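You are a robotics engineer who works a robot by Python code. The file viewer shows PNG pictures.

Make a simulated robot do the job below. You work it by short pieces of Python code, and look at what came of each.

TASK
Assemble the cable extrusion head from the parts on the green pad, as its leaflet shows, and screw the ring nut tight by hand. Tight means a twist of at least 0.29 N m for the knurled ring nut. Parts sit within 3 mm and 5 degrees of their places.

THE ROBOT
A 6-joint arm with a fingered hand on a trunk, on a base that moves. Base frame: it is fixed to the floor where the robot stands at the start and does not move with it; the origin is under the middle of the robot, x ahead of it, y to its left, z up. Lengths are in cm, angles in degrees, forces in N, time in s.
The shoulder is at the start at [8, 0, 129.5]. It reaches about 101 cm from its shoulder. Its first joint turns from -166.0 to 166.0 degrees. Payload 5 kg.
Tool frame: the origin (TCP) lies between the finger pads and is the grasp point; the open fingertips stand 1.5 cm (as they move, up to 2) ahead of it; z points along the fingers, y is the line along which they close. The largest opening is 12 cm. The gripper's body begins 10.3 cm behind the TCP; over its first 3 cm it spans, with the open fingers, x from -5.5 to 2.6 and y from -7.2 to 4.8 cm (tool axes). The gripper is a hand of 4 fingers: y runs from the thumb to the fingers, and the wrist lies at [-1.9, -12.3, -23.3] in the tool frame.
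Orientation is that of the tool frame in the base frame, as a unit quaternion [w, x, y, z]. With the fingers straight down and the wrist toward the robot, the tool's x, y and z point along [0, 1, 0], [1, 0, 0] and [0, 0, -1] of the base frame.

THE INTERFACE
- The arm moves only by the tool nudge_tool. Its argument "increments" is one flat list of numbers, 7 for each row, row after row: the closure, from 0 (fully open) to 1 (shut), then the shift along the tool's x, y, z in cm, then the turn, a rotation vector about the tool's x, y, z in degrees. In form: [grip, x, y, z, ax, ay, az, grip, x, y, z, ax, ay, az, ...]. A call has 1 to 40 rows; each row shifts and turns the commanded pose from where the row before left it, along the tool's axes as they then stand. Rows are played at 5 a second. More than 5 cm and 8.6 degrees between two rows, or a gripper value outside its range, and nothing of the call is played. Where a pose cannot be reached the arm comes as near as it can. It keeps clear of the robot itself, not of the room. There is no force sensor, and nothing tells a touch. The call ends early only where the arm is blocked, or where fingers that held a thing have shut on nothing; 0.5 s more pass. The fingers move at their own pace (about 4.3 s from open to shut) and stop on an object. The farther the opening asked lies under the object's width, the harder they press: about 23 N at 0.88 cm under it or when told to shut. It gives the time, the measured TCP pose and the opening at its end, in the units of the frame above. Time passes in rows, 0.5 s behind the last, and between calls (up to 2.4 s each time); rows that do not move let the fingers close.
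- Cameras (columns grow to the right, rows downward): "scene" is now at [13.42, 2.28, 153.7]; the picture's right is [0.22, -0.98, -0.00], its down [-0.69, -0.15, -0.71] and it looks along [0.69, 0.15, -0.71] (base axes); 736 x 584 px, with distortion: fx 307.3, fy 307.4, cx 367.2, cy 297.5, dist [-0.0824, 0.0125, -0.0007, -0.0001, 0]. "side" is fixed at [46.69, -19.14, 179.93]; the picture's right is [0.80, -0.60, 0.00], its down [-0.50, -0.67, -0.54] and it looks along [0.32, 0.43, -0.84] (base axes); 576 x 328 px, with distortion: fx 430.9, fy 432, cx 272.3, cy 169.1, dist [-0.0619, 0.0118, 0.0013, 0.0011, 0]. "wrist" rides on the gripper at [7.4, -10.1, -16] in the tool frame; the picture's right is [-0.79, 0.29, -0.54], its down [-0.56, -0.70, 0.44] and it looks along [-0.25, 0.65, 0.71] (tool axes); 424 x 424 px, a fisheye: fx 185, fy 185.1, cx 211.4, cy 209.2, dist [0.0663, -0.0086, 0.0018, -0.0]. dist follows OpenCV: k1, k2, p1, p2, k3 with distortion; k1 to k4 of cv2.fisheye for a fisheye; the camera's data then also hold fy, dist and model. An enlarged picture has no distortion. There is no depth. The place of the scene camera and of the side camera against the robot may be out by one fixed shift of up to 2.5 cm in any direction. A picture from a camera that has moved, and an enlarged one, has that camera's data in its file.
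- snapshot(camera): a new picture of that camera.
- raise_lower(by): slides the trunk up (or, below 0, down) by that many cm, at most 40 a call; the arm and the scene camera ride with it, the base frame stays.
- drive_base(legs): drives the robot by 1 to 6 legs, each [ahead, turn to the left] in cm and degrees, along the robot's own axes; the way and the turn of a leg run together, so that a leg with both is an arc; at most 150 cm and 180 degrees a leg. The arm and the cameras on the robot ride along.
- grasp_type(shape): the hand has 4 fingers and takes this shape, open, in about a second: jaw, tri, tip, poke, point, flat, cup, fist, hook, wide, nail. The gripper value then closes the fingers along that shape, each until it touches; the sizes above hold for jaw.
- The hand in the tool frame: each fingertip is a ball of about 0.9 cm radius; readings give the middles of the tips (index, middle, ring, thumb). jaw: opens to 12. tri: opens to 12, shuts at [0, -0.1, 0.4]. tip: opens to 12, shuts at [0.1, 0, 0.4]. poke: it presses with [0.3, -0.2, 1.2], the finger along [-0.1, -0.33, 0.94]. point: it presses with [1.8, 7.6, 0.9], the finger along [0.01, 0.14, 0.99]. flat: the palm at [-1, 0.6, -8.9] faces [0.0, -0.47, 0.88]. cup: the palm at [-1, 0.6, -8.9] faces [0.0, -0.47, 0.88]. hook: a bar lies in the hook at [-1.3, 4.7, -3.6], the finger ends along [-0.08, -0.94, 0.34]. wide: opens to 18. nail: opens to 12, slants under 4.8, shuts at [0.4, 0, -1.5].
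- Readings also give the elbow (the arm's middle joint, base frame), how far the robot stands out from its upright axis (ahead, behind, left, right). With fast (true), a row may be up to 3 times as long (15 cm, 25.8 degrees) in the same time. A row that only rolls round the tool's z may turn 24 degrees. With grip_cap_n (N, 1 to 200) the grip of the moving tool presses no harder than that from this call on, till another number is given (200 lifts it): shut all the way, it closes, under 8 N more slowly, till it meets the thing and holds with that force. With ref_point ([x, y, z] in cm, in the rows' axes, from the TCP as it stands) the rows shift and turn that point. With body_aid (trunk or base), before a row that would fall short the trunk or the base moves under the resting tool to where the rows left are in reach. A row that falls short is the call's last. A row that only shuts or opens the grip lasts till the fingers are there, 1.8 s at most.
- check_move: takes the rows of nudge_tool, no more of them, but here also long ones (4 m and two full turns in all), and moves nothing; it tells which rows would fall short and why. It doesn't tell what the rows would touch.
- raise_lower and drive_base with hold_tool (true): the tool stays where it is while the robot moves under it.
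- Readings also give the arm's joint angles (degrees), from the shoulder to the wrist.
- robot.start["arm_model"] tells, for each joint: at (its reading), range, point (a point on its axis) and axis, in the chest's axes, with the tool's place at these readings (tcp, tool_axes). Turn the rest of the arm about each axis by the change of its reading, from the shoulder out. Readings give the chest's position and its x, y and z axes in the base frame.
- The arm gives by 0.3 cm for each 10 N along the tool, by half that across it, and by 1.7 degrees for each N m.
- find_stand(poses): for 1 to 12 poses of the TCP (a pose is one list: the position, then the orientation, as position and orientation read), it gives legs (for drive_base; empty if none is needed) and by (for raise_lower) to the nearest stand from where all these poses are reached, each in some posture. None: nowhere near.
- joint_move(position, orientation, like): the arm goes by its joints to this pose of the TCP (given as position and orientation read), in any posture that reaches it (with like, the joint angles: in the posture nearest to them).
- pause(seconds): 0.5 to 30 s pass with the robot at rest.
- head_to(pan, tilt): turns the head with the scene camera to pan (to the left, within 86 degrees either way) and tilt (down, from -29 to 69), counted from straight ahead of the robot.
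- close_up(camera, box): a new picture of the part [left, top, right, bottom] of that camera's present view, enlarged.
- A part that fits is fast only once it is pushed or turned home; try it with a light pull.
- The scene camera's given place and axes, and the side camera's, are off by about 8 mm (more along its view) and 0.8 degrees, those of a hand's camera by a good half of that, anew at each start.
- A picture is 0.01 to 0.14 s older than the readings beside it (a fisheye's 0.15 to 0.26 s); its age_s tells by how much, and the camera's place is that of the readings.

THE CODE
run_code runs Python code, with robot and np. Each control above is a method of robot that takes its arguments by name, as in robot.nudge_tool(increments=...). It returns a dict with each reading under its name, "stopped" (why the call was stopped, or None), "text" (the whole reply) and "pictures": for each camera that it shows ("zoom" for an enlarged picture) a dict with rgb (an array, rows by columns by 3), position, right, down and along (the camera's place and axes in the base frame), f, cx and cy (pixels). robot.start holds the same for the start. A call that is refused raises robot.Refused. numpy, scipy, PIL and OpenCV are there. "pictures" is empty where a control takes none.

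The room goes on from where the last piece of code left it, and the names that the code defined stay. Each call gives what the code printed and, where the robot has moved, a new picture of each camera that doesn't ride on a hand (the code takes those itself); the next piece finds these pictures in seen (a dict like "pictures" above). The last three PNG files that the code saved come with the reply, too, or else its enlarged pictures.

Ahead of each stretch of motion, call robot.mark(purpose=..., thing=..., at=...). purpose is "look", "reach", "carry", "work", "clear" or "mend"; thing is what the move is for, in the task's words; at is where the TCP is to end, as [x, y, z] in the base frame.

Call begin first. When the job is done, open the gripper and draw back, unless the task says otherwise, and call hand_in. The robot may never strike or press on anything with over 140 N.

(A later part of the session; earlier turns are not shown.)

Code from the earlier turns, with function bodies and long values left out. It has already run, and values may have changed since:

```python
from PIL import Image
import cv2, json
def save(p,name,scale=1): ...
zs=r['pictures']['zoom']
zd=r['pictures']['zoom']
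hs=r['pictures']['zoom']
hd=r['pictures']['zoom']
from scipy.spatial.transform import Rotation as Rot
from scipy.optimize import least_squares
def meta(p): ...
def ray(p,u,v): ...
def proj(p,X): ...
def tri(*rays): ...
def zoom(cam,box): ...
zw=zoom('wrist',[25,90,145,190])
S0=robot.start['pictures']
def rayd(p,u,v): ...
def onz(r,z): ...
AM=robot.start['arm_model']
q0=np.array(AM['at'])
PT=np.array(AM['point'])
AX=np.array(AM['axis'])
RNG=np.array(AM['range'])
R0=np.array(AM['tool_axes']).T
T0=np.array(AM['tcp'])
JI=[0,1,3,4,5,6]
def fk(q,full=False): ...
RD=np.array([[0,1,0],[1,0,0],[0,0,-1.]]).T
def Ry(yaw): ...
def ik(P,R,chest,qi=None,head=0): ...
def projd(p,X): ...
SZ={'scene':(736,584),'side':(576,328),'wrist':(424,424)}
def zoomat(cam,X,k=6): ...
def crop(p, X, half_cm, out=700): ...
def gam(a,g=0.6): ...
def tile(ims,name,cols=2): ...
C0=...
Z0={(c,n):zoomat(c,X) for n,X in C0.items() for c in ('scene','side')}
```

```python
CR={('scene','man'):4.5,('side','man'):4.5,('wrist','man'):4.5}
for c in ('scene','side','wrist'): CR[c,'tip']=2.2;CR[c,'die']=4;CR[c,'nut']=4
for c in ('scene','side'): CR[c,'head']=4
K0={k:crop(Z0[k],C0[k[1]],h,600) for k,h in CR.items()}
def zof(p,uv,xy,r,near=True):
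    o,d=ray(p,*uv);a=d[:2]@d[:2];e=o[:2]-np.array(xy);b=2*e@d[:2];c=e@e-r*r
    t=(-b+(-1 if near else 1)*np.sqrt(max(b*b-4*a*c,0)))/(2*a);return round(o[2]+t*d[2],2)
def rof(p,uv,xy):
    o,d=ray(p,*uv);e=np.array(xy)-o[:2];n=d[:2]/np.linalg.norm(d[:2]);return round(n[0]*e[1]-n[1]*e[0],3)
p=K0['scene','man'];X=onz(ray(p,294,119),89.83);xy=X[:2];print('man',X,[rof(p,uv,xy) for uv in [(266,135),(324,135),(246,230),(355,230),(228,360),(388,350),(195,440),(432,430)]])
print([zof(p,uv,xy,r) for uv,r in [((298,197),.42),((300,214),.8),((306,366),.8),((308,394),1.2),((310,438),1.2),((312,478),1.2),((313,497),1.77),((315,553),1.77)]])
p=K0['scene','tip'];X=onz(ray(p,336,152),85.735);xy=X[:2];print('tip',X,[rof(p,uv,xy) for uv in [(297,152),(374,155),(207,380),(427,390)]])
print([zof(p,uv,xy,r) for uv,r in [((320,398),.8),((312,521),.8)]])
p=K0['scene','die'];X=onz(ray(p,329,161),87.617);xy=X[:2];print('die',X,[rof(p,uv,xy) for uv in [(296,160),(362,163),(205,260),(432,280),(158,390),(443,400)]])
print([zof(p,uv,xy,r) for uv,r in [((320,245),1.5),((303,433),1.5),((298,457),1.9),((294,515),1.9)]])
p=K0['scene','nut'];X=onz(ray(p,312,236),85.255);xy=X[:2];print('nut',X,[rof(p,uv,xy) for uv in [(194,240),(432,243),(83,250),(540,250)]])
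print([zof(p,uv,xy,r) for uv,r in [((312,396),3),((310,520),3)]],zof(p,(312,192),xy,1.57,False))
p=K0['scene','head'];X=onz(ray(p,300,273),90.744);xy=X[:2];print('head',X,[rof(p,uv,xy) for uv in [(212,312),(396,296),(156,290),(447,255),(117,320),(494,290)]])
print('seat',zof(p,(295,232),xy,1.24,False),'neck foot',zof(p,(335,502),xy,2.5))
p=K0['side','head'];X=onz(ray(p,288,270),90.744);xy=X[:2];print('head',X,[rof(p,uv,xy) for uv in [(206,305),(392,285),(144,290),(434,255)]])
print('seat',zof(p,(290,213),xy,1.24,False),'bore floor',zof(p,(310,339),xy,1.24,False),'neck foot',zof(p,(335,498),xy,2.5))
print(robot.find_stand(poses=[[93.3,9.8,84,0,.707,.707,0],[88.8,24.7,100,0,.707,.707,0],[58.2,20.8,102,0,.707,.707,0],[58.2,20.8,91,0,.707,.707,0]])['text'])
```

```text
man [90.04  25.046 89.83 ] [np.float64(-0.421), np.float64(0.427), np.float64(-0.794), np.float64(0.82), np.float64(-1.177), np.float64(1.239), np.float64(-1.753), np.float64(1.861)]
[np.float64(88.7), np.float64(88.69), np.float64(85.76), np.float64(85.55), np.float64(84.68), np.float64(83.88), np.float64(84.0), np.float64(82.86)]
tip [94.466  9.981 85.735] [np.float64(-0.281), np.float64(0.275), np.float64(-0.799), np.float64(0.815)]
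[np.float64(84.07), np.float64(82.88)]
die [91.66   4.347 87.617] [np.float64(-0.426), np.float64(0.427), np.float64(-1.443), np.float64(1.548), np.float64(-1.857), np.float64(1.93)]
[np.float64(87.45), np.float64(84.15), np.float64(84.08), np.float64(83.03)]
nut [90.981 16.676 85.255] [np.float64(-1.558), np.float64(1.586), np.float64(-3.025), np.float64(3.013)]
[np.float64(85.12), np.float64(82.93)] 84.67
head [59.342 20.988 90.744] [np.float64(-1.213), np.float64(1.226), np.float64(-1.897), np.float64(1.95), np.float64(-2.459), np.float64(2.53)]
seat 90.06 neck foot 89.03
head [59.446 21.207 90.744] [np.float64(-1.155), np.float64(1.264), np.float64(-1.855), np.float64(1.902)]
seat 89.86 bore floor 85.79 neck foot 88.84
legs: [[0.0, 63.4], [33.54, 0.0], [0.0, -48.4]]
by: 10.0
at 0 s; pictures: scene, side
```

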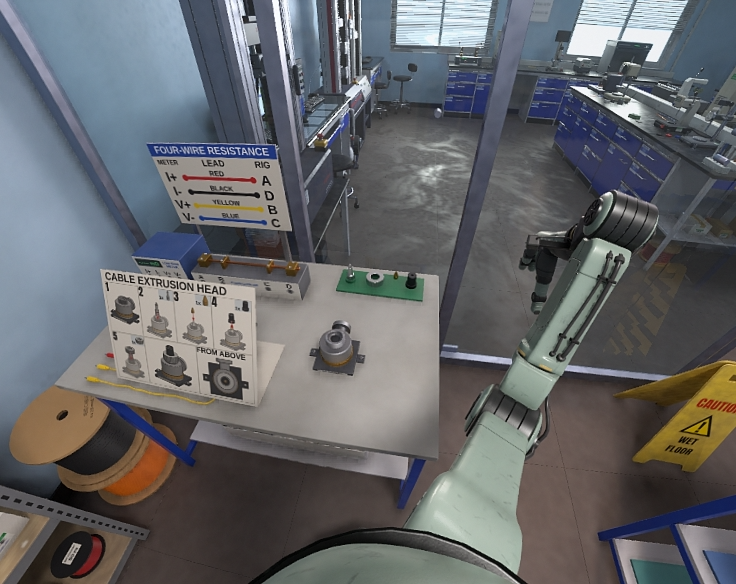

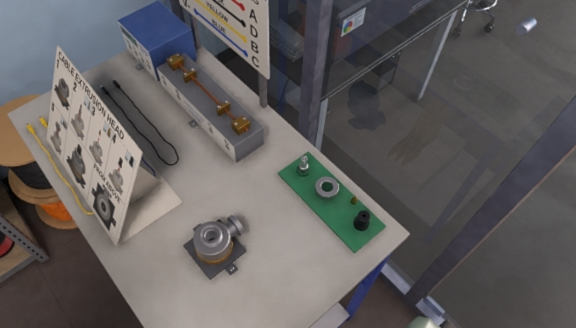

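```python
pw0=robot.snapshot(camera='wrist')['pictures']['wrist']
for uv,z in [((76,686),0),((105,675),10),((150,735),10),((157,772),10),((105,675),25),((150,735),25),((157,772),25)]:
    print(uv,z,onz(rayd(pw0,uv[0]/2,uv[1]/2),z))
Image.fromarray(gam(pw0['rgb'][280:410,0:130])).resize((780,780),Image.LANCZOS).save('a.png')
zh=zoom('scene',[490,222,612,319]); save(zh,'b.png')
for cx,cz in [(0,118),(6,129.5),(7,126),(6,135)]:
    print('stand',cx,cz)
    for P in [(88.8,24.7,88.5),(93.2,9.8,84.2),(90.3,4.1,86.5),(89.7,16.5,84.4)]:
        out=[]
        for yaw in (10,30,45,60,75):
            q,e,el,wr=ik(P,Ry(yaw),np.array([cx,0,cz]));out.append('y%d e%.1f q4 %3.0f'%(yaw,e,q[3]))
        print('  ',P,' | '.join(out))
    for z in (91,99):
        out=[];q=None
        for yaw in (-30,0,30,60,90,120,150,170):
            q,e,el,wr=ik((58.1,20.7,z),Ry(yaw),np.array([cx,0,cz]),q);out.append('y%d e%.1f q6 %4.0f q7 %4.0f el(%2.0f,%2.0f)'%(yaw,e,q[5],q[6],el[0],el[2]))
        print('  ',z,' | '.join(out))
```

```text
(76, 686) 0 [19.02   3.075  0.   ]
(105, 675) 10 [29.093 -3.695 10.   ]
(150, 735) 10 [ 20.53  -20.685  10.   ]
(157, 772) 10 [ 11.616 -26.197  10.   ]
(105, 675) 25 [32.814 -5.194 25.   ]
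(150, 735) 25 [ 25.366 -19.972  25.   ]
(157, 772) 25 [ 17.614 -24.766  25.   ]
stand 0 118
   (88.8, 24.7, 88.5) y10 e0.0 q4  43 | y30 e0.0 q4  37 | y45 e0.1 q4  12 | y60 e2.0 q4  12 | y75 e4.3 q4  12
   (93.2, 9.8, 84.2) y10 e0.0 q4  28 | y30 e0.9 q4  12 | y45 e2.7 q4  12 | y60 e4.9 q4  12 | y75 e7.2 q4  12
   (90.3, 4.1, 86.5) y10 e0.0 q4  50 | y30 e0.0 q4  38 | y45 e0.4 q4  12 | y60 e2.7 q4  12 | y75 e5.1 q4  12
   (89.7, 16.5, 84.4) y10 e0.0 q4  46 | y30 e0.0 q4  37 | y45 e0.2 q4  12 | y60 e2.3 q4  12 | y75 e4.6 q4  12
   91 y-30 e4.4 q6 -115 q7   35 el(27,84) | y0 e1.9 q6 -115 q7   13 el(29,84) | y30 e1.3 q6 -115 q7   -6 el(30,85) | y60 e2.2 q6 -115 q7  -27 el(33,86) | y90 e5.6 q6 -115 q7  -49 el(35,87) | y120 e11.6 q6 -115 q7  -74 el(37,90) | y150 e9.6 q6 -115 q7 -127 el(47,117) | y170 e10.5 q6 -115 q7 -144 el(47,117)
   99 y-30 e8.0 q6 -115 q7   29 el(30,87) | y0 e6.3 q6 -115 q7   11 el(31,86) | y30 e5.8 q6 -115 q7   -5 el(33,87) | y60 e6.1 q6 -115 q7  -22 el(36,89) | y90 e8.7 q6 -115 q7  -42 el(38,90) | y120 e14.4 q6 -115 q7  -65 el(39,92) | y150 e12.0 q6 -115 q7 -123 el(47,122) | y170 e14.0 q6 -115 q7 -141 el(46,121)
stand 6 129.5
   (88.8, 24.7, 88.5) y10 e0.0 q4  60 | y30 e0.0 q4  56 | y45 e0.0 q4  49 | y60 e0.0 q4  34 | y75 e1.2 q4  12
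   (93.2, 9.8, 84.2) y10 e0.0 q4  49 | y30 e0.0 q4  39 | y45 e0.1 q4  12 | y60 e2.2 q4  12 | y75 e4.5 q4  12
   (90.3, 4.1, 86.5) y10 e0.0 q4  64 | y30 e0.0 q4  56 | y45 e0.0 q4  45 | y60 e0.0 q4  21 | y75 e2.2 q4  12
   (89.7, 16.5, 84.4) y10 e0.0 q4  60 | y30 e0.0 q4  54 | y45 e0.0 q4  45 | y60 e0.0 q4  24 | y75 e2.0 q4  12
   91 y-30 e0.5 q6 -115 q7   44 el(26,91) | y0 e0.0 q6 -107 q7   20 el(25,91) | y30 e0.0 q6 -104 q7   -6 el(25,90) | y60 e0.0 q6 -109 q7  -31 el(29,92) | y90 e1.6 q6 -115 q7  -55 el(32,93) | y120 e8.0 q6 -115 q7  -80 el(34,94) | y150 e11.3 q6 -115 q7 -132 el(52,121) | y170 e10.2 q6 -115 q7 -147 el(51,121)
   99 y-30 e4.8 q6 -115 q7   38 el(28,92) | y0 e1.9 q6 -115 q7   16 el(29,92) | y30 e1.1 q6 -115 q7   -5 el(31,93) | y60 e2.2 q6 -115 q7  -25 el(33,93) | y90 e5.7 q6 -115 q7  -48 el(35,94) | y120 e11.8 q6 -115 q7  -71 el(36,95) | y150 e19.3 q6 -115 q7  -98 el(38,97) | y170 e13.6 q6 -115 q7 -143 el(52,125)
stand 7 126
   (88.8, 24.7, 88.5) y10 e0.0 q4  66 | y30 e0.0 q4  63 | y45 e0.0 q4  56 | y60 e0.0 q4  45 | y75 e0.0 q4  20
   (93.2, 9.8, 84.2) y10 e0.0 q4  58 | y30 e0.0 q4  50 | y45 e0.0 q4  37 | y60 e0.7 q4  12 | y75 e3.1 q4  12
   (90.3, 4.1, 86.5) y10 e0.0 q4  71 | y30 e0.0 q4  63 | y45 e0.0 q4  54 | y60 e0.0 q4  39 | y75 e0.8 q4  12
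   (89.7, 16.5, 84.4) y10 e0.0 q4  67 | y30 e0.0 q4  62 | y45 e0.0 q4  54 | y60 e0.0 q4  41 | y75 e0.5 q4  12
   91 y-30 e2.7 q6 -115 q7   42 el(27,88) | y0 e0.0 q6 -113 q7   18 el(27,88) | y30 e0.0 q6 -111 q7   -5 el(28,88) | y60 e0.0 q6 -114 q7  -28 el(31,89) | y90 e3.7 q6 -115 q7  -51 el(33,90) | y120 e10.0 q6 -115 q7  -75 el(35,91) | y150 e17.4 q6 -115 q7 -102 el(37,92) | y170 e12.4 q6 -115 q7 -145 el(53,119)
   99 y-30 e6.8 q6 -115 q7   35 el(29,89) | y0 e4.2 q6 -115 q7   15 el(30,89) | y30 e3.6 q6 -115 q7   -4 el(32,89) | y60 e4.4 q6 -115 q7  -23 el(34,90) | y90 e7.6 q6 -115 q7  -44 el(36,91) | y120 e13.4 q6 -115 q7  -66 el(38,92) | y150 e21.0 q6 -115 q7  -90 el(38,93) | y170 e15.9 q6 -115 q7 -141 el(53,123)
stand 6 135
   (88.8, 24.7, 88.5) y10 e0.0 q4  53 | y30 e0.0 q4  49 | y45 e0.0 q4  40 | y60 e0.1 q4  12 | y75 e2.3 q4  12
   (93.2, 9.8, 84.2) y10 e0.0 q4  39 | y30 e0.0 q4  22 | y45 e1.5 q4  12 | y60 e3.6 q4  12 | y75 e5.9 q4  12
   (90.3, 4.1, 86.5) y10 e0.0 q4  57 | y30 e0.0 q4  48 | y45 e0.0 q4  34 | y60 e1.1 q4  12 | y75 e3.4 q4  12
   (89.7, 16.5, 84.4) y10 e0.0 q4  52 | y30 e0.0 q4  45 | y45 e0.0 q4  32 | y60 e1.1 q4  12 | y75 e3.3 q4  12
   91 y-30 e0.0 q6 -109 q7   50 el(24,96) | y0 e0.0 q6  -97 q7   23 el(21,95) | y30 e0.0 q6  -94 q7   -7 el(22,95) | y60 e0.0 q6 -101 q7  -35 el(26,96) | y90 e0.0 q6 -112 q7  -60 el(31,98) | y120 e5.1 q6 -115 q7  -85 el(34,99) | y150 e10.2 q6 -115 q7 -131 el(50,120) | y170 e8.5 q6 -114 q7 -149 el(51,124)
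   99 y-30 e1.9 q6 -115 q7   42 el(26,97) | y0 e0.0 q6 -111 q7   18 el(26,97) | y30 e0.0 q6 -108 q7   -6 el(27,97) | y60 e0.0 q6 -112 q7  -29 el(30,98) | y90 e2.9 q6 -115 q7  -53 el(33,99) | y120 e9.3 q6 -115 q7  -77 el(35,100) | y150 e16.5 q6 -115 q7 -106 el(39,103) | y170 e11.2 q6 -115 q7 -146 el(52,128)
at 0 s; pictures: a.png, b.png
```

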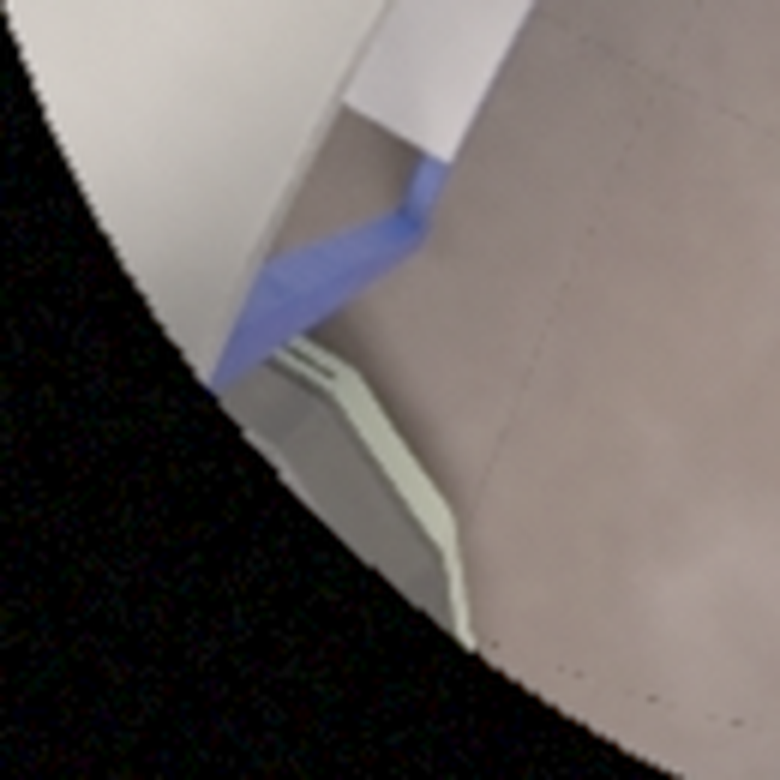

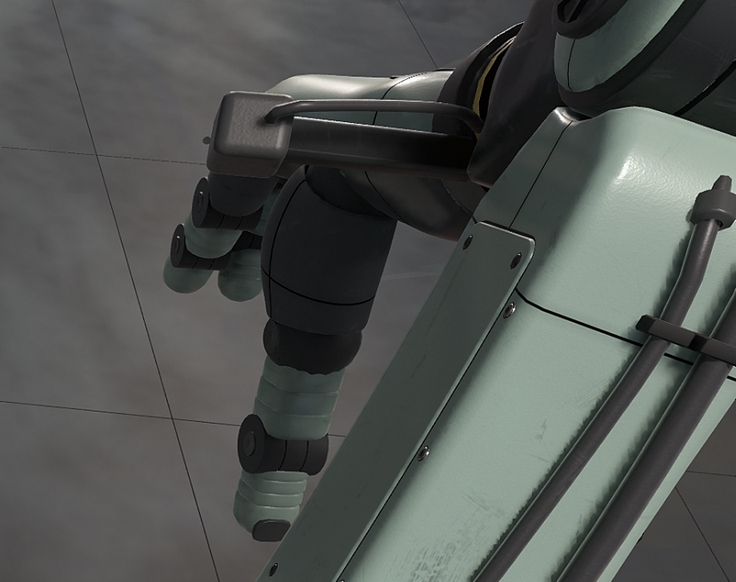

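```python
def RofQ(q): return Rot.from_quat([q[1],q[2],q[3],q[0]]).as_matrix()
ST=dict(robot.start)
def tool(st=None):
    st=st or ST; return np.array(st['position'],float),RofQ(st['orientation'])
def circ(C,r,n=(0,0,1),N=90,a0=0,a1=360):
    n=np.array(n,float);n/=np.linalg.norm(n);a=np.cross([0,1,0],n);a/=np.linalg.norm(a);b=np.cross(n,a)
    t=np.radians(np.linspace(a0,a1,N))[:,None];return np.array(C)+r*(np.cos(t)*a+np.sin(t)*b)
def draw(p,curves,col=(255,0,0),g=None,dots=False):
    q=dict(p);im=(gam(p['rgb'],g) if g else p['rgb']).copy()
    for c in curves:
        uv=np.atleast_2d(proj(p,c))
        if dots or len(uv)==1:
            for u in uv: cv2.circle(im,tuple(np.round(u*16).astype(int)),14,col,-1,cv2.LINE_AA,4)
        else: cv2.polylines(im,[np.round(uv*16).astype(np.int32)],False,col,1,cv2.LINE_AA,4)
    q['rgb']=im;return q
def ball(p,C,r=.9): return circ(C,r,np.array(C)-p['position'])
def tipsW(st=None):
    st=st or ST;P,R=tool(st);return P+np.array(st['fingertips'])@R.T
F=tipsW()
wi=zoomat('wrist',F[0],6);wt=zoomat('wrist',F[3],6)
ims=[crop(zh,F[0],4,600),crop(zh,F[3],4,600),crop(wi,F[0],2.5,600),crop(wt,F[3],2.5,600)]
KF0=ims
tile([draw(p,[ball(p,f) for f in F],g=.6,dots=True) for p in ims],'a.png')
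print(ST['orientation'],ST['position'],ST['fingertips'])
P,R=tool();print(R.T@(pw0['position']-P),R.T@pw0['right'],R.T@pw0['down'],R.T@pw0['along'])
```

```text
[0.0, 0.707, 0.707, 0.0] [67.86, -22.5, 109.12] [[0.85, 6.78, 0.39], [-1.35, 6.93, 0.53], [-3.58, 6.82, 0.11], [0.06, -6.91, 0.22]]
[  7.29 -10.2  -16.04] [-0.789  0.288 -0.544] [-0.56  -0.701  0.442] [-0.254  0.653  0.714]
at 0 s; pictures: a.png
```

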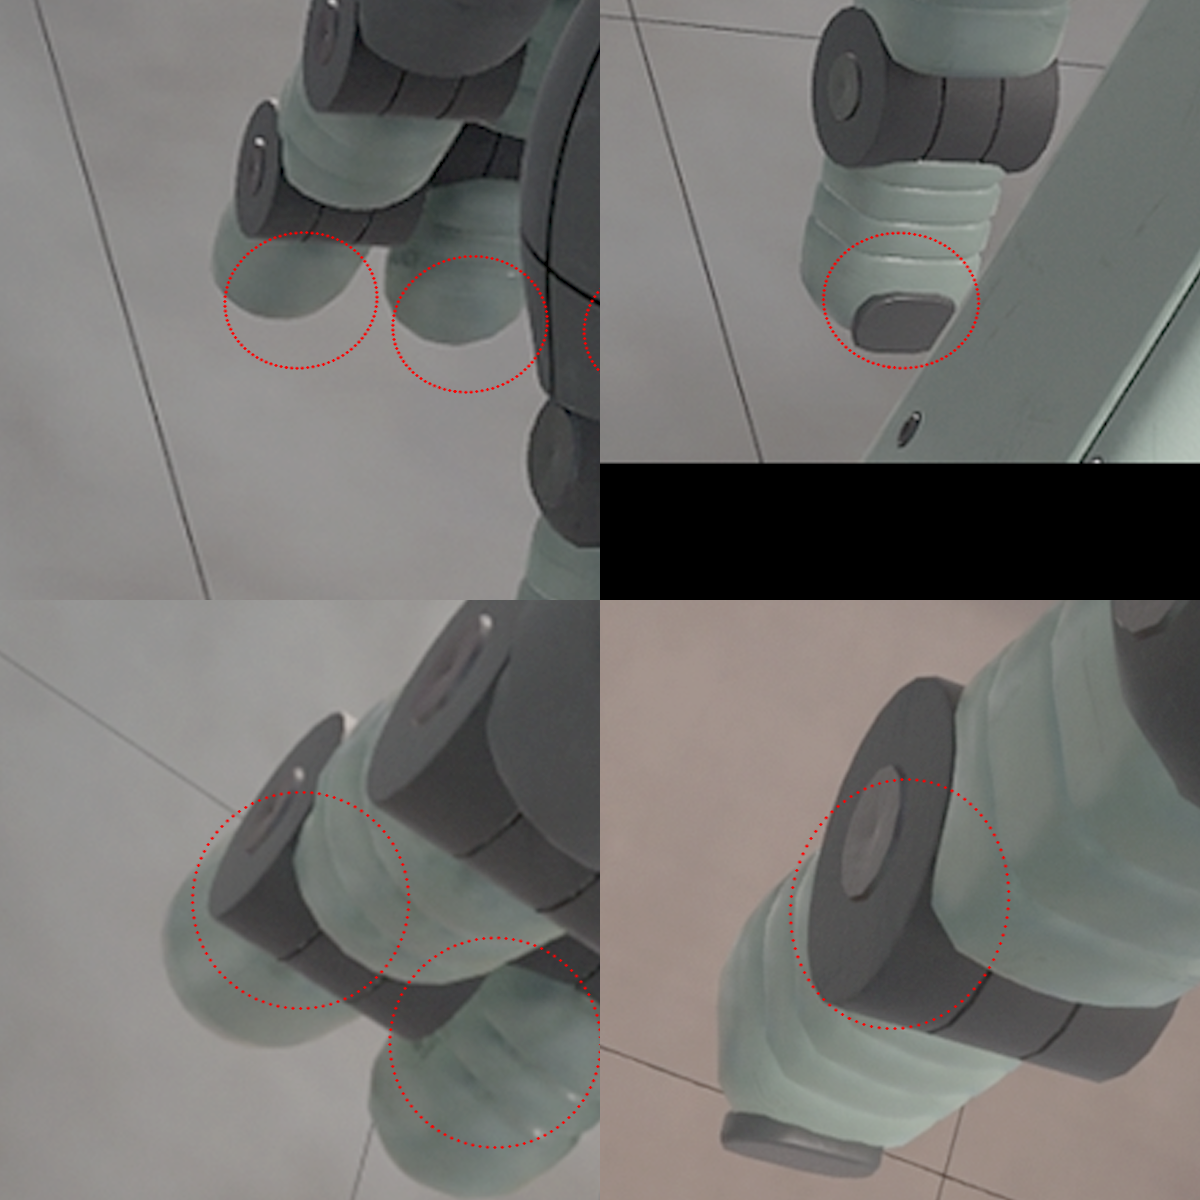

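```python
LOG=[]
def upd(r,show=True):
    global ST
    ST={**ST,**{k:v for k,v in r.items() if k not in('pictures',)}};LOG.append(ST)
    if show: print(r['text'])
    return r
robot.mark(purpose='reach',thing='mandrel on the green pad',at=[88.8,24.7,88.6])
upd(robot.drive_base(legs=[[6,0]]))
upd(robot.raise_lower(by=5.5))
upd(robot.grasp_type(shape='tri'));
```

```text
clock: 1.4
position: [73.95, -22.76, 108.96]
orientation: [-0.001, 0.707, 0.707, -0.001]
grip_width: 11.99
shape: jaw
fingertips: [[0.85, 6.78, 0.39], [-1.35, 6.93, 0.53], [-3.58, 6.82, 0.11], [-0.03, -6.99, 0.26]]
joint angles: [27.2, 48.1, 0.0, 101.4, 17.6, -114.6, -14.8]
elbow: [43.32, -15.27, 105.24]
trunk travel left (down, up): [-57.4, 26.6]
robot x, y, heading: [6.1, -0.22, -0.1]
stands out: [77.2, 29.6, 33.8, 33.8]
chest position: [6.27, -0.16, 129.48]
chest axes: [[1.0, -0.0017, -0.0016], [0.0017, 1.0, 0.0002], [0.0016, -0.0002, 1.0]]
head pan, tilt: [12.4, 44.9]
clock: 2.6
position: [73.9, -22.51, 114.62]
orientation: [0.0, 0.707, 0.707, 0.0]
grip_width: 11.99
shape: jaw
fingertips: [[0.85, 6.78, 0.39], [-1.35, 6.93, 0.53], [-3.58, 6.82, 0.11], [-0.03, -6.99, 0.26]]
joint angles: [27.2, 48.0, 0.0, 101.4, 17.6, -114.6, -14.8]
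elbow: [43.31, -15.0, 110.48]
trunk travel left (down, up): [-62.9, 21.1]
robot x, y, heading: [6.08, -0.22, -0.1]
stands out: [77.0, 29.6, 33.8, 33.8]
chest position: [5.91, -0.03, 135.01]
chest axes: [[1.0, -0.0016, -0.0001], [0.0016, 1.0, 0.0001], [0.0001, -0.0001, 1.0]]
head pan, tilt: [12.4, 44.9]
clock: 3.5
position: [73.84, -22.54, 114.58]
orientation: [0.0, 0.707, 0.707, 0.0]
grip_width: 11.86
shape: tri
fingertips: [[1.03, 6.75, 0.4], [-1.05, 6.92, 0.45], [-3.27, -0.85, -6.02], [-0.03, -6.99, 0.26]]
joint angles: [27.2, 48.0, 0.0, 101.5, 17.6, -114.6, -14.8]
elbow: [43.31, -15.0, 110.48]
trunk travel left (down, up): [-62.9, 21.1]
robot x, y, heading: [6.08, -0.22, -0.1]
stands out: [77.0, 29.6, 33.8, 33.8]
chest position: [5.89, -0.03, 135.01]
chest axes: [[1.0, -0.0017, 0.0], [0.0017, 1.0, 0.0001], [0.0, -0.0001, 1.0]]
head pan, tilt: [12.4, 44.9]
at 4 s; pictures: scene, side
```

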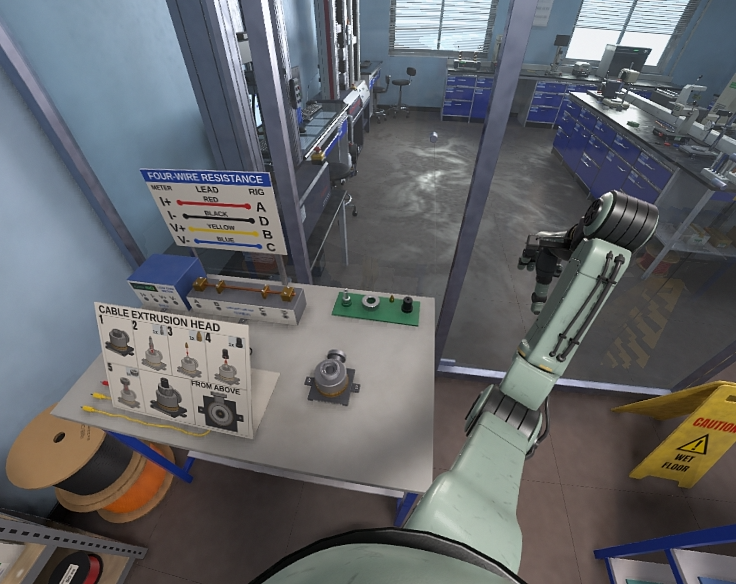

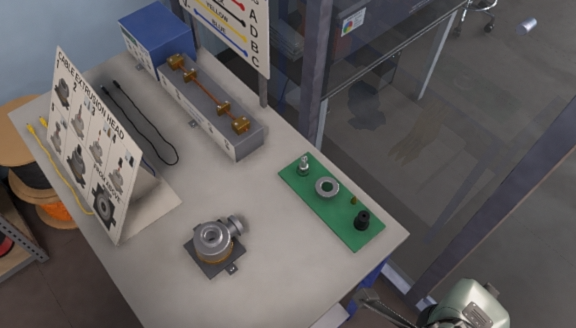

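```python
from scipy.spatial.transform import Slerp
from scipy.ndimage import gaussian_filter1d
# landmarks (first guesses, fixed-camera frame shifted by what the hand camera shows)
LM0={'man':(90.12,25.119,89.833),'nut':(91.101,16.839,85.255),'tip':(94.581,10.161,85.735),'die':(91.733,4.484,87.617),'head':(59.446,21.078,90.744),
     'FL':(84.419,28.806,82.6),'FR':(85.713,-0.093,82.625),'BR':(96.591,.343,82.767),'BL':(95.295,29.261,82.8)}
LM0['boltR']=tuple(tri(ray(hs,571,386),ray(hd,703/2,539/2))[0]);LM0['boltL']=tuple(onz(ray(hs,166,333),LM0['boltR'][2]))
LM0={k:np.array(v) for k,v in LM0.items()};print(LM0['boltR'],LM0['boltL'])
SH=np.array([-1.35,-.35,0])
BANK={};STOP={'s0':dict(robot.start)}
for (c,n),p in Z0.items(): BANK['s0',c,n]=p
def zoomcm(cam,X,half,snap=None):
    p=snap or robot.snapshot(camera=cam)['pictures'][cam]
    X=np.array(X,float)
    if (X-p['position'])@p['along']<0.35*np.linalg.norm(X-p['position']): return None
    uv=projd(p,circ(X,half,X-p['position'],24));W,H=SZ[cam]
    lo=uv.min(0);hi=uv.max(0);c=(lo+hi)/2
    if not(0<c[0]<W and 0<c[1]<H): return None
    h=np.maximum((hi-lo)/2,np.array([W,H])/(16 if cam=='wrist' else 12.4))
    return zoom(cam,[max(0,np.floor(c[0]-h[0])),max(0,np.floor(c[1]-h[1])),min(W,np.ceil(c[0]+h[0])),min(H,np.ceil(c[1]+h[1]))])
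def bank(tag,cam,names,half=4):
    STOP[tag]=dict(ST);sn=robot.snapshot(camera=cam)['pictures'][cam];BANK[tag,cam,'full']=sn
    for n in names:
        z=zoomcm(cam,LM0[n]+(SH if cam=='wrist' else 0),half,sn)
        if z is not None: BANK[tag,cam,n]=z
for c in ('scene','side','wrist'): bank('s1',c,LM0)
F=tipsW()
for c in ('scene','wrist'):
    for i,n in ((0,'idx'),(3,'thb')): BANK['s1',c,n]=zoomcm(c,F[i],3)
CMD={'P':np.array([73.87,-22.52,114.6]),'R':Ry(0),'g':0.}
def gof(w): return float(np.clip(1-w/12,0,1))
def plan(wps,v=3.0,w=7.0,acc=0.9,smooth=1.5,g=None,gspan=(0,1)):
    # wps: (P,R) list; gives poses, eased at both ends, with rounded corners
    Ps=[CMD['P']]+[np.array(x[0],float) for x in wps];Rs=Rot.from_matrix([CMD['R']]+[x[1] for x in wps])
    L=[max(np.linalg.norm(Ps[i+1]-Ps[i]),np.degrees((Rs[i].inv()*Rs[i+1]).magnitude())*v/w,1e-4) for i in range(len(wps))]
    s=np.r_[0,np.cumsum(L)];N=max(int(s[-1]/.05),20);ss=np.linspace(0,s[-1],N)
    D=np.stack([np.interp(ss,s,[p[k] for p in Ps]) for k in range(3)],1)
    if len(wps)>1 and smooth:
        E=np.r_[2*D[0]-D[:0:-1],D,2*D[-1]-D[-2::-1]];D=gaussian_filter1d(E,smooth/(s[-1]/N),axis=0,mode='nearest')[N-1:2*N-1];D[0]=Ps[0];D[-1]=Ps[-1]
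    n=1
    while True:
        st=np.array([min(v,acc*(i+.7),acc*(n-i-.3)) for i in range(n)])
        if st.sum()>=s[-1]: break
        n+=1
    t=np.minimum(np.cumsum(st)/st.sum()*s[-1],s[-1]);sl=Slerp(s,Rs)
    g=CMD['g'] if g is None else g
    return [(np.array([np.interp(x,ss,D[:,k]) for k in range(3)]),sl(x).as_matrix(),CMD['g']+(g-CMD['g'])*float(np.clip(((i+1)/n-gspan[0])/(gspan[1]-gspan[0]),0,1))) for i,x in enumerate(t)]
def rows(poses):
    P,R=CMD['P'],CMD['R'];out=[]
    for p,r,g in poses:
        out+=[float(g)]+[float(x) for x in R.T@(p-P)]+[float(x) for x in np.degrees(Rot.from_matrix(R.T@r).as_rotvec())];P,R=p,r
    return out
def brief():
    P,R=tool();print('t',ST['clock'],'stopped',ST['stopped'],'P',P,'P-cmd',P-CMD['P'],'rot err',np.degrees(Rot.from_matrix(R@CMD['R'].T).as_rotvec()).round(2),'w',ST['grip_width'],'\n  tips',ST['fingertips'],'q',ST['joint angles'],'chest',ST['chest position'])
def play(poses,check=True,**kw):
    inc=rows(poses)
    if check:
        c=robot.check_move(increments=inc);print('check:',c['text'][:300])
        if check=='only': return c
    r=robot.nudge_tool(increments=inc,**kw);upd(r,False)
    CMD.update(P=poses[-1][0].copy(),R=poses[-1][1].copy(),g=poses[-1][2]);ST['cmd']=(CMD['P'].copy(),CMD['R'].copy())
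    brief()
    if r['stopped']: print(r['text'])
    return r
YAW=10
pl=plan([((87.2,19.6,98.5),Ry(YAW))],v=4,g=gof(4.5))
print(len(pl));c=play(pl,check='only');print(c.keys())
```

```text
[59.862 14.316 82.841] [58.934 27.655 82.841]
16
check: every row is in reach
fingertips at the last pose, as now bent (base frame): [[93.8, 21.8, 98.1], [94.3, 19.6, 98.0], [87.0, 16.1, 104.5], [80.4, 18.3, 98.3]]
dict_keys(['stopped', 'text', 'every row is in reach', 'fingertips at the last pose, as now bent (base frame)', 'pictures'])
at 4 s; pictures: scene, side, 088_zoom.png, 090_zoom.png, 092_zoom.png
```

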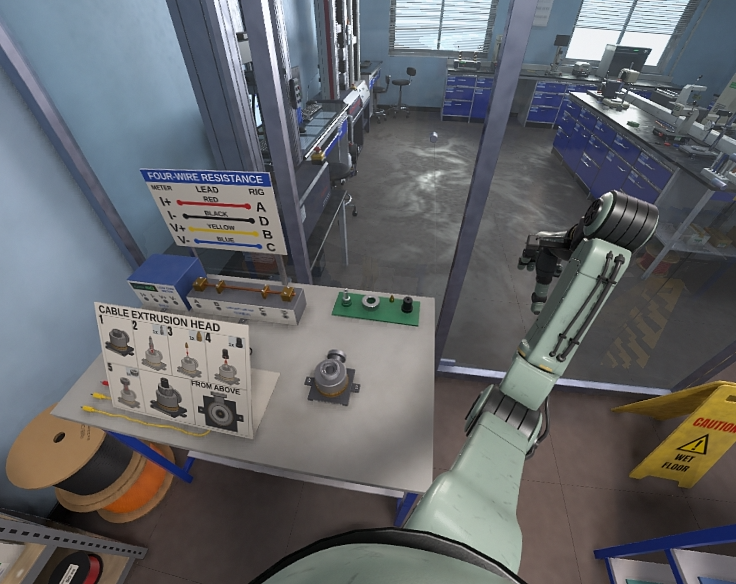

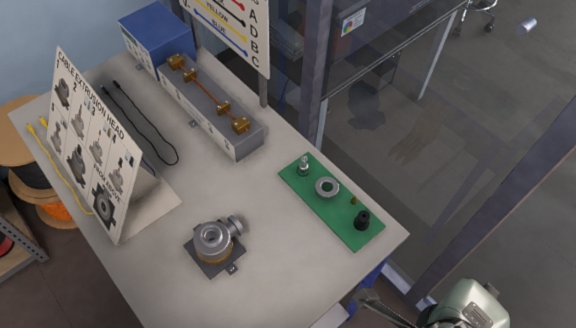

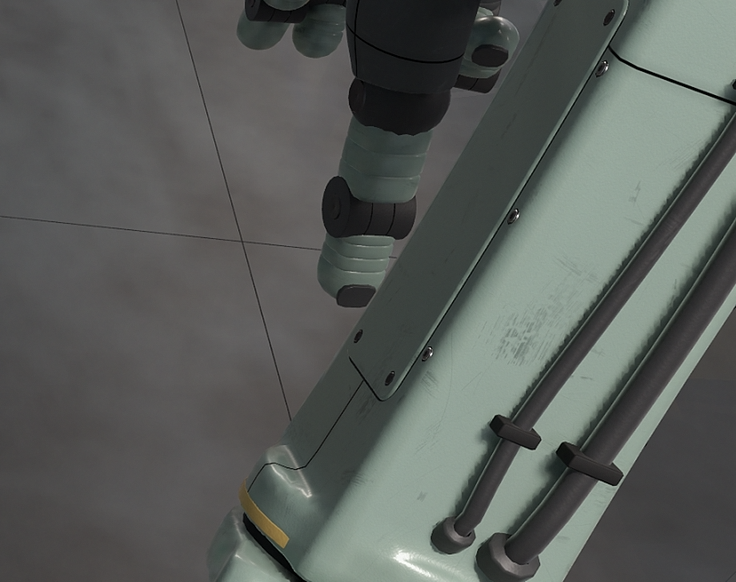

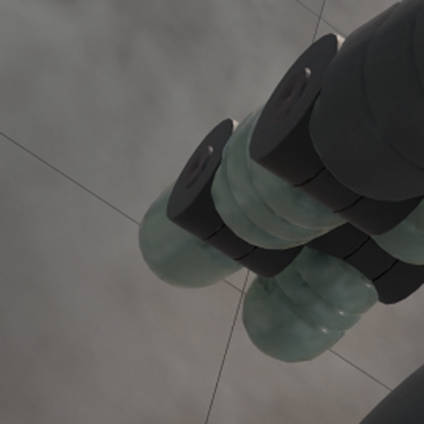

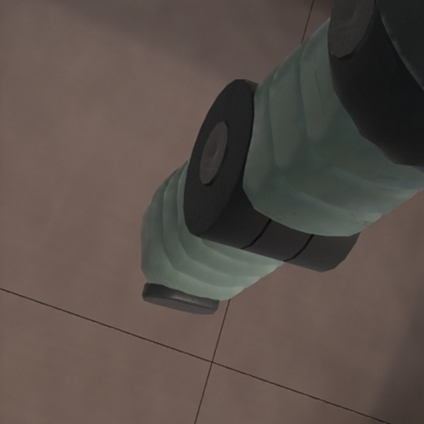

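```python
robot.mark(purpose='reach',thing='mandrel on the green pad',at=[88.8,24.7,88.4])
play(plan([((87.5,20.5,100.5),Ry(YAW)),((88.8,24.7,96.5),Ry(YAW))],v=4,smooth=3,g=gof(4.5),gspan=(0,.8)))
bank('s2','wrist',LM0,3.5)
F=tipsW();P,R=tool()
for c in ('scene','side','wrist'): BANK['s2',c,'hand']=zoomcm(c,P,6)
save(BANK['s2','wrist','full'],'a.png',2)
ims=[crop(BANK['s2',c,'hand'],P,6,600) for c in ('scene','side','wrist')]
tile([draw(p,[ball(p,f) for f in F],g=.6,dots=True) for p in ims],'b.png',3)
```

```text
check: every row is in reach
fingertips at the last pose, as now bent (base frame): [[95.4, 26.8, 96.1], [95.8, 24.7, 96.0], [88.5, 21.2, 102.6], [82.0, 23.4, 96.4]]
t 7.6 stopped None P [88.63 24.56 96.32] P-cmd [-0.17 -0.14 -0.18] rot err [-0.1   0.24 -0.34] w 4.44 
  tips [[1.15, 3.06, 0.45], [-1.08, 3.07, 0.35], [-3.28, -0.82, -6.49], [0.07, -3.27, 0.4]] q [-18.3, 48.7, 0.0, 62.7, -5.3, -75.0, 8.1] chest [5.89, -0.01, 135.01]
at 8 s; pictures: scene, side, a.png, b.png
```

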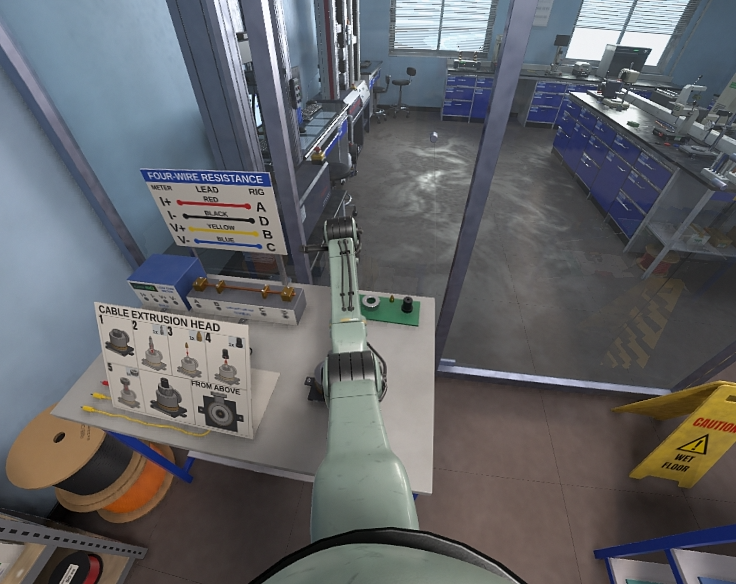

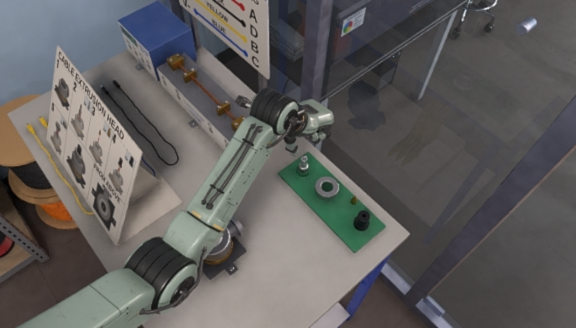

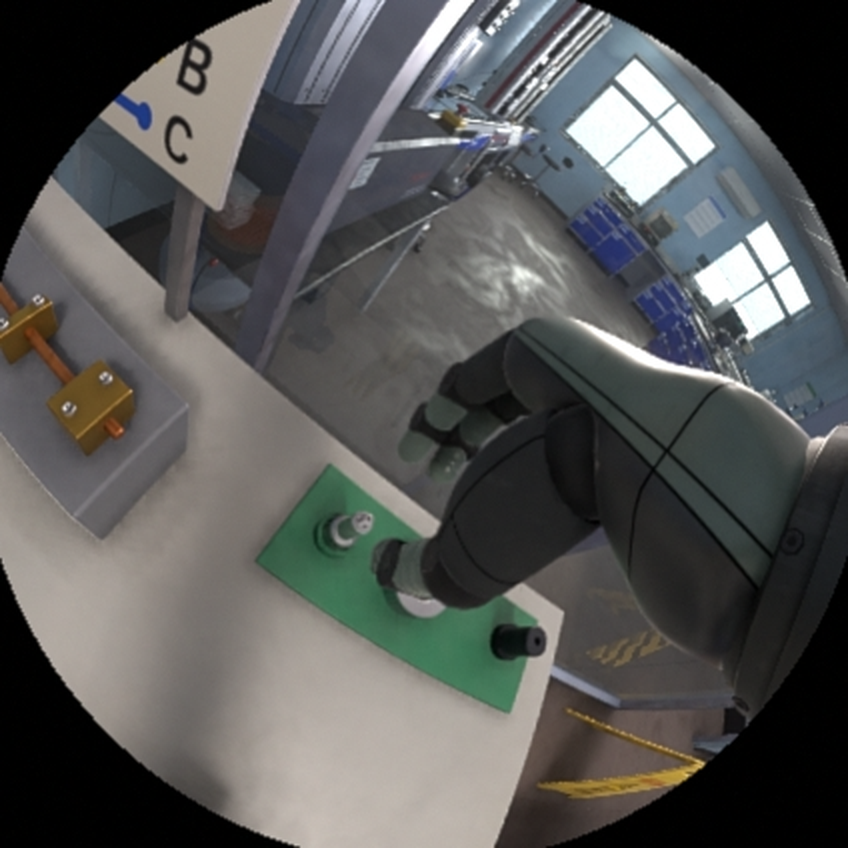

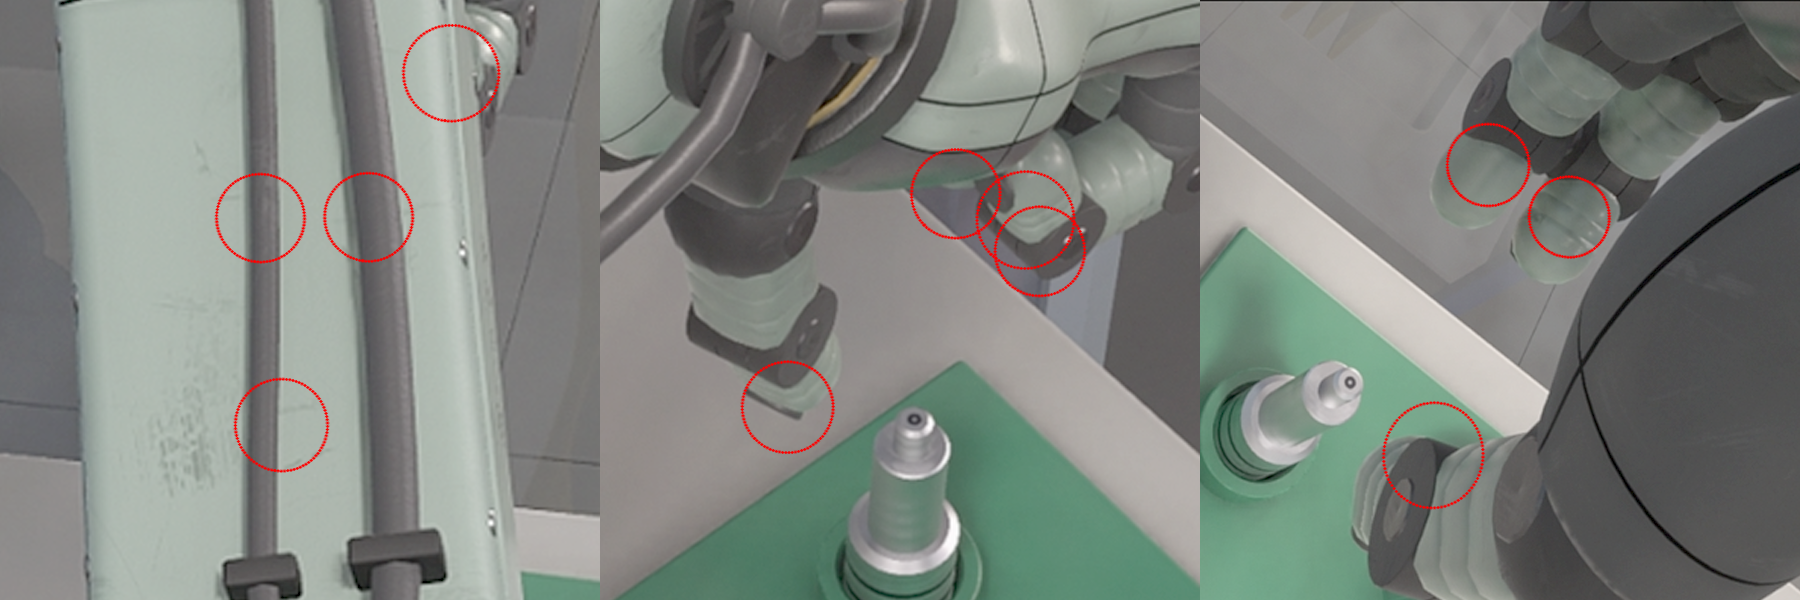

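```python
for n in ('FL','FR','BR','BL'): BANK['s0','scene',n]=zs;BANK['s0','wrist',n]=zw
for n in ('boltL','boltR'): BANK['s0','scene',n]=hs
PK={}
def grid(im,step=50):
    im=im.copy()
    for x in range(0,im.shape[1],step):
        for y in range(0,im.shape[0],step): im[y:y+2,x:x+2]=(0,255,255)
    return im
def sheet(keys,name,half=1.2,out=300,cols=6,where=None):
    ims=[]
    for k in keys:
        X=where(k) if where else LM0[k[2]]+(SH if k[1]=='wrist' else 0)
        p=crop(BANK[k],X,half*(2.3 if k[2] in('nut','head') else 1),out);PK[k]=p
        im=grid(gam(p['rgb'],.75));cv2.putText(im,' '.join(k),(4,16),0,.5,(255,255,0),1);ims.append(im)
    tile(ims,name,cols)
sheet([('s1',c,n) for c in ('scene','side') for n in LM0]+[('s0','scene',n) for n in ('FL','FR','BR','BL','boltL','boltR','head','nut')],'a.png')
ks=[k for k in BANK if k[1]=='wrist' and k[2] in LM0];print(ks)
sheet(ks,'b.png',1.5)
```

```text
[('s0', 'wrist', 'man'), ('s0', 'wrist', 'nut'), ('s0', 'wrist', 'tip'), ('s0', 'wrist', 'die'), ('s1', 'wrist', 'man'), ('s1', 'wrist', 'nut'), ('s1', 'wrist', 'tip'), ('s1', 'wrist', 'die'), ('s1', 'wrist', 'FL'), ('s1', 'wrist', 'FR'), ('s1', 'wrist', 'BR'), ('s1', 'wrist', 'BL'), ('s2', 'wrist', 'man'), ('s2', 'wrist', 'nut'), ('s2', 'wrist', 'tip'), ('s2', 'wrist', 'die'), ('s2', 'wrist', 'FL'), ('s2', 'wrist', 'FR'), ('s2', 'wrist', 'BR'), ('s2', 'wrist', 'BL'), ('s0', 'wrist', 'FL'), ('s0', 'wrist', 'FR'), ('s0', 'wrist', 'BR'), ('s0', 'wrist', 'BL')]
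at 8 s; pictures: a.png, b.png
```

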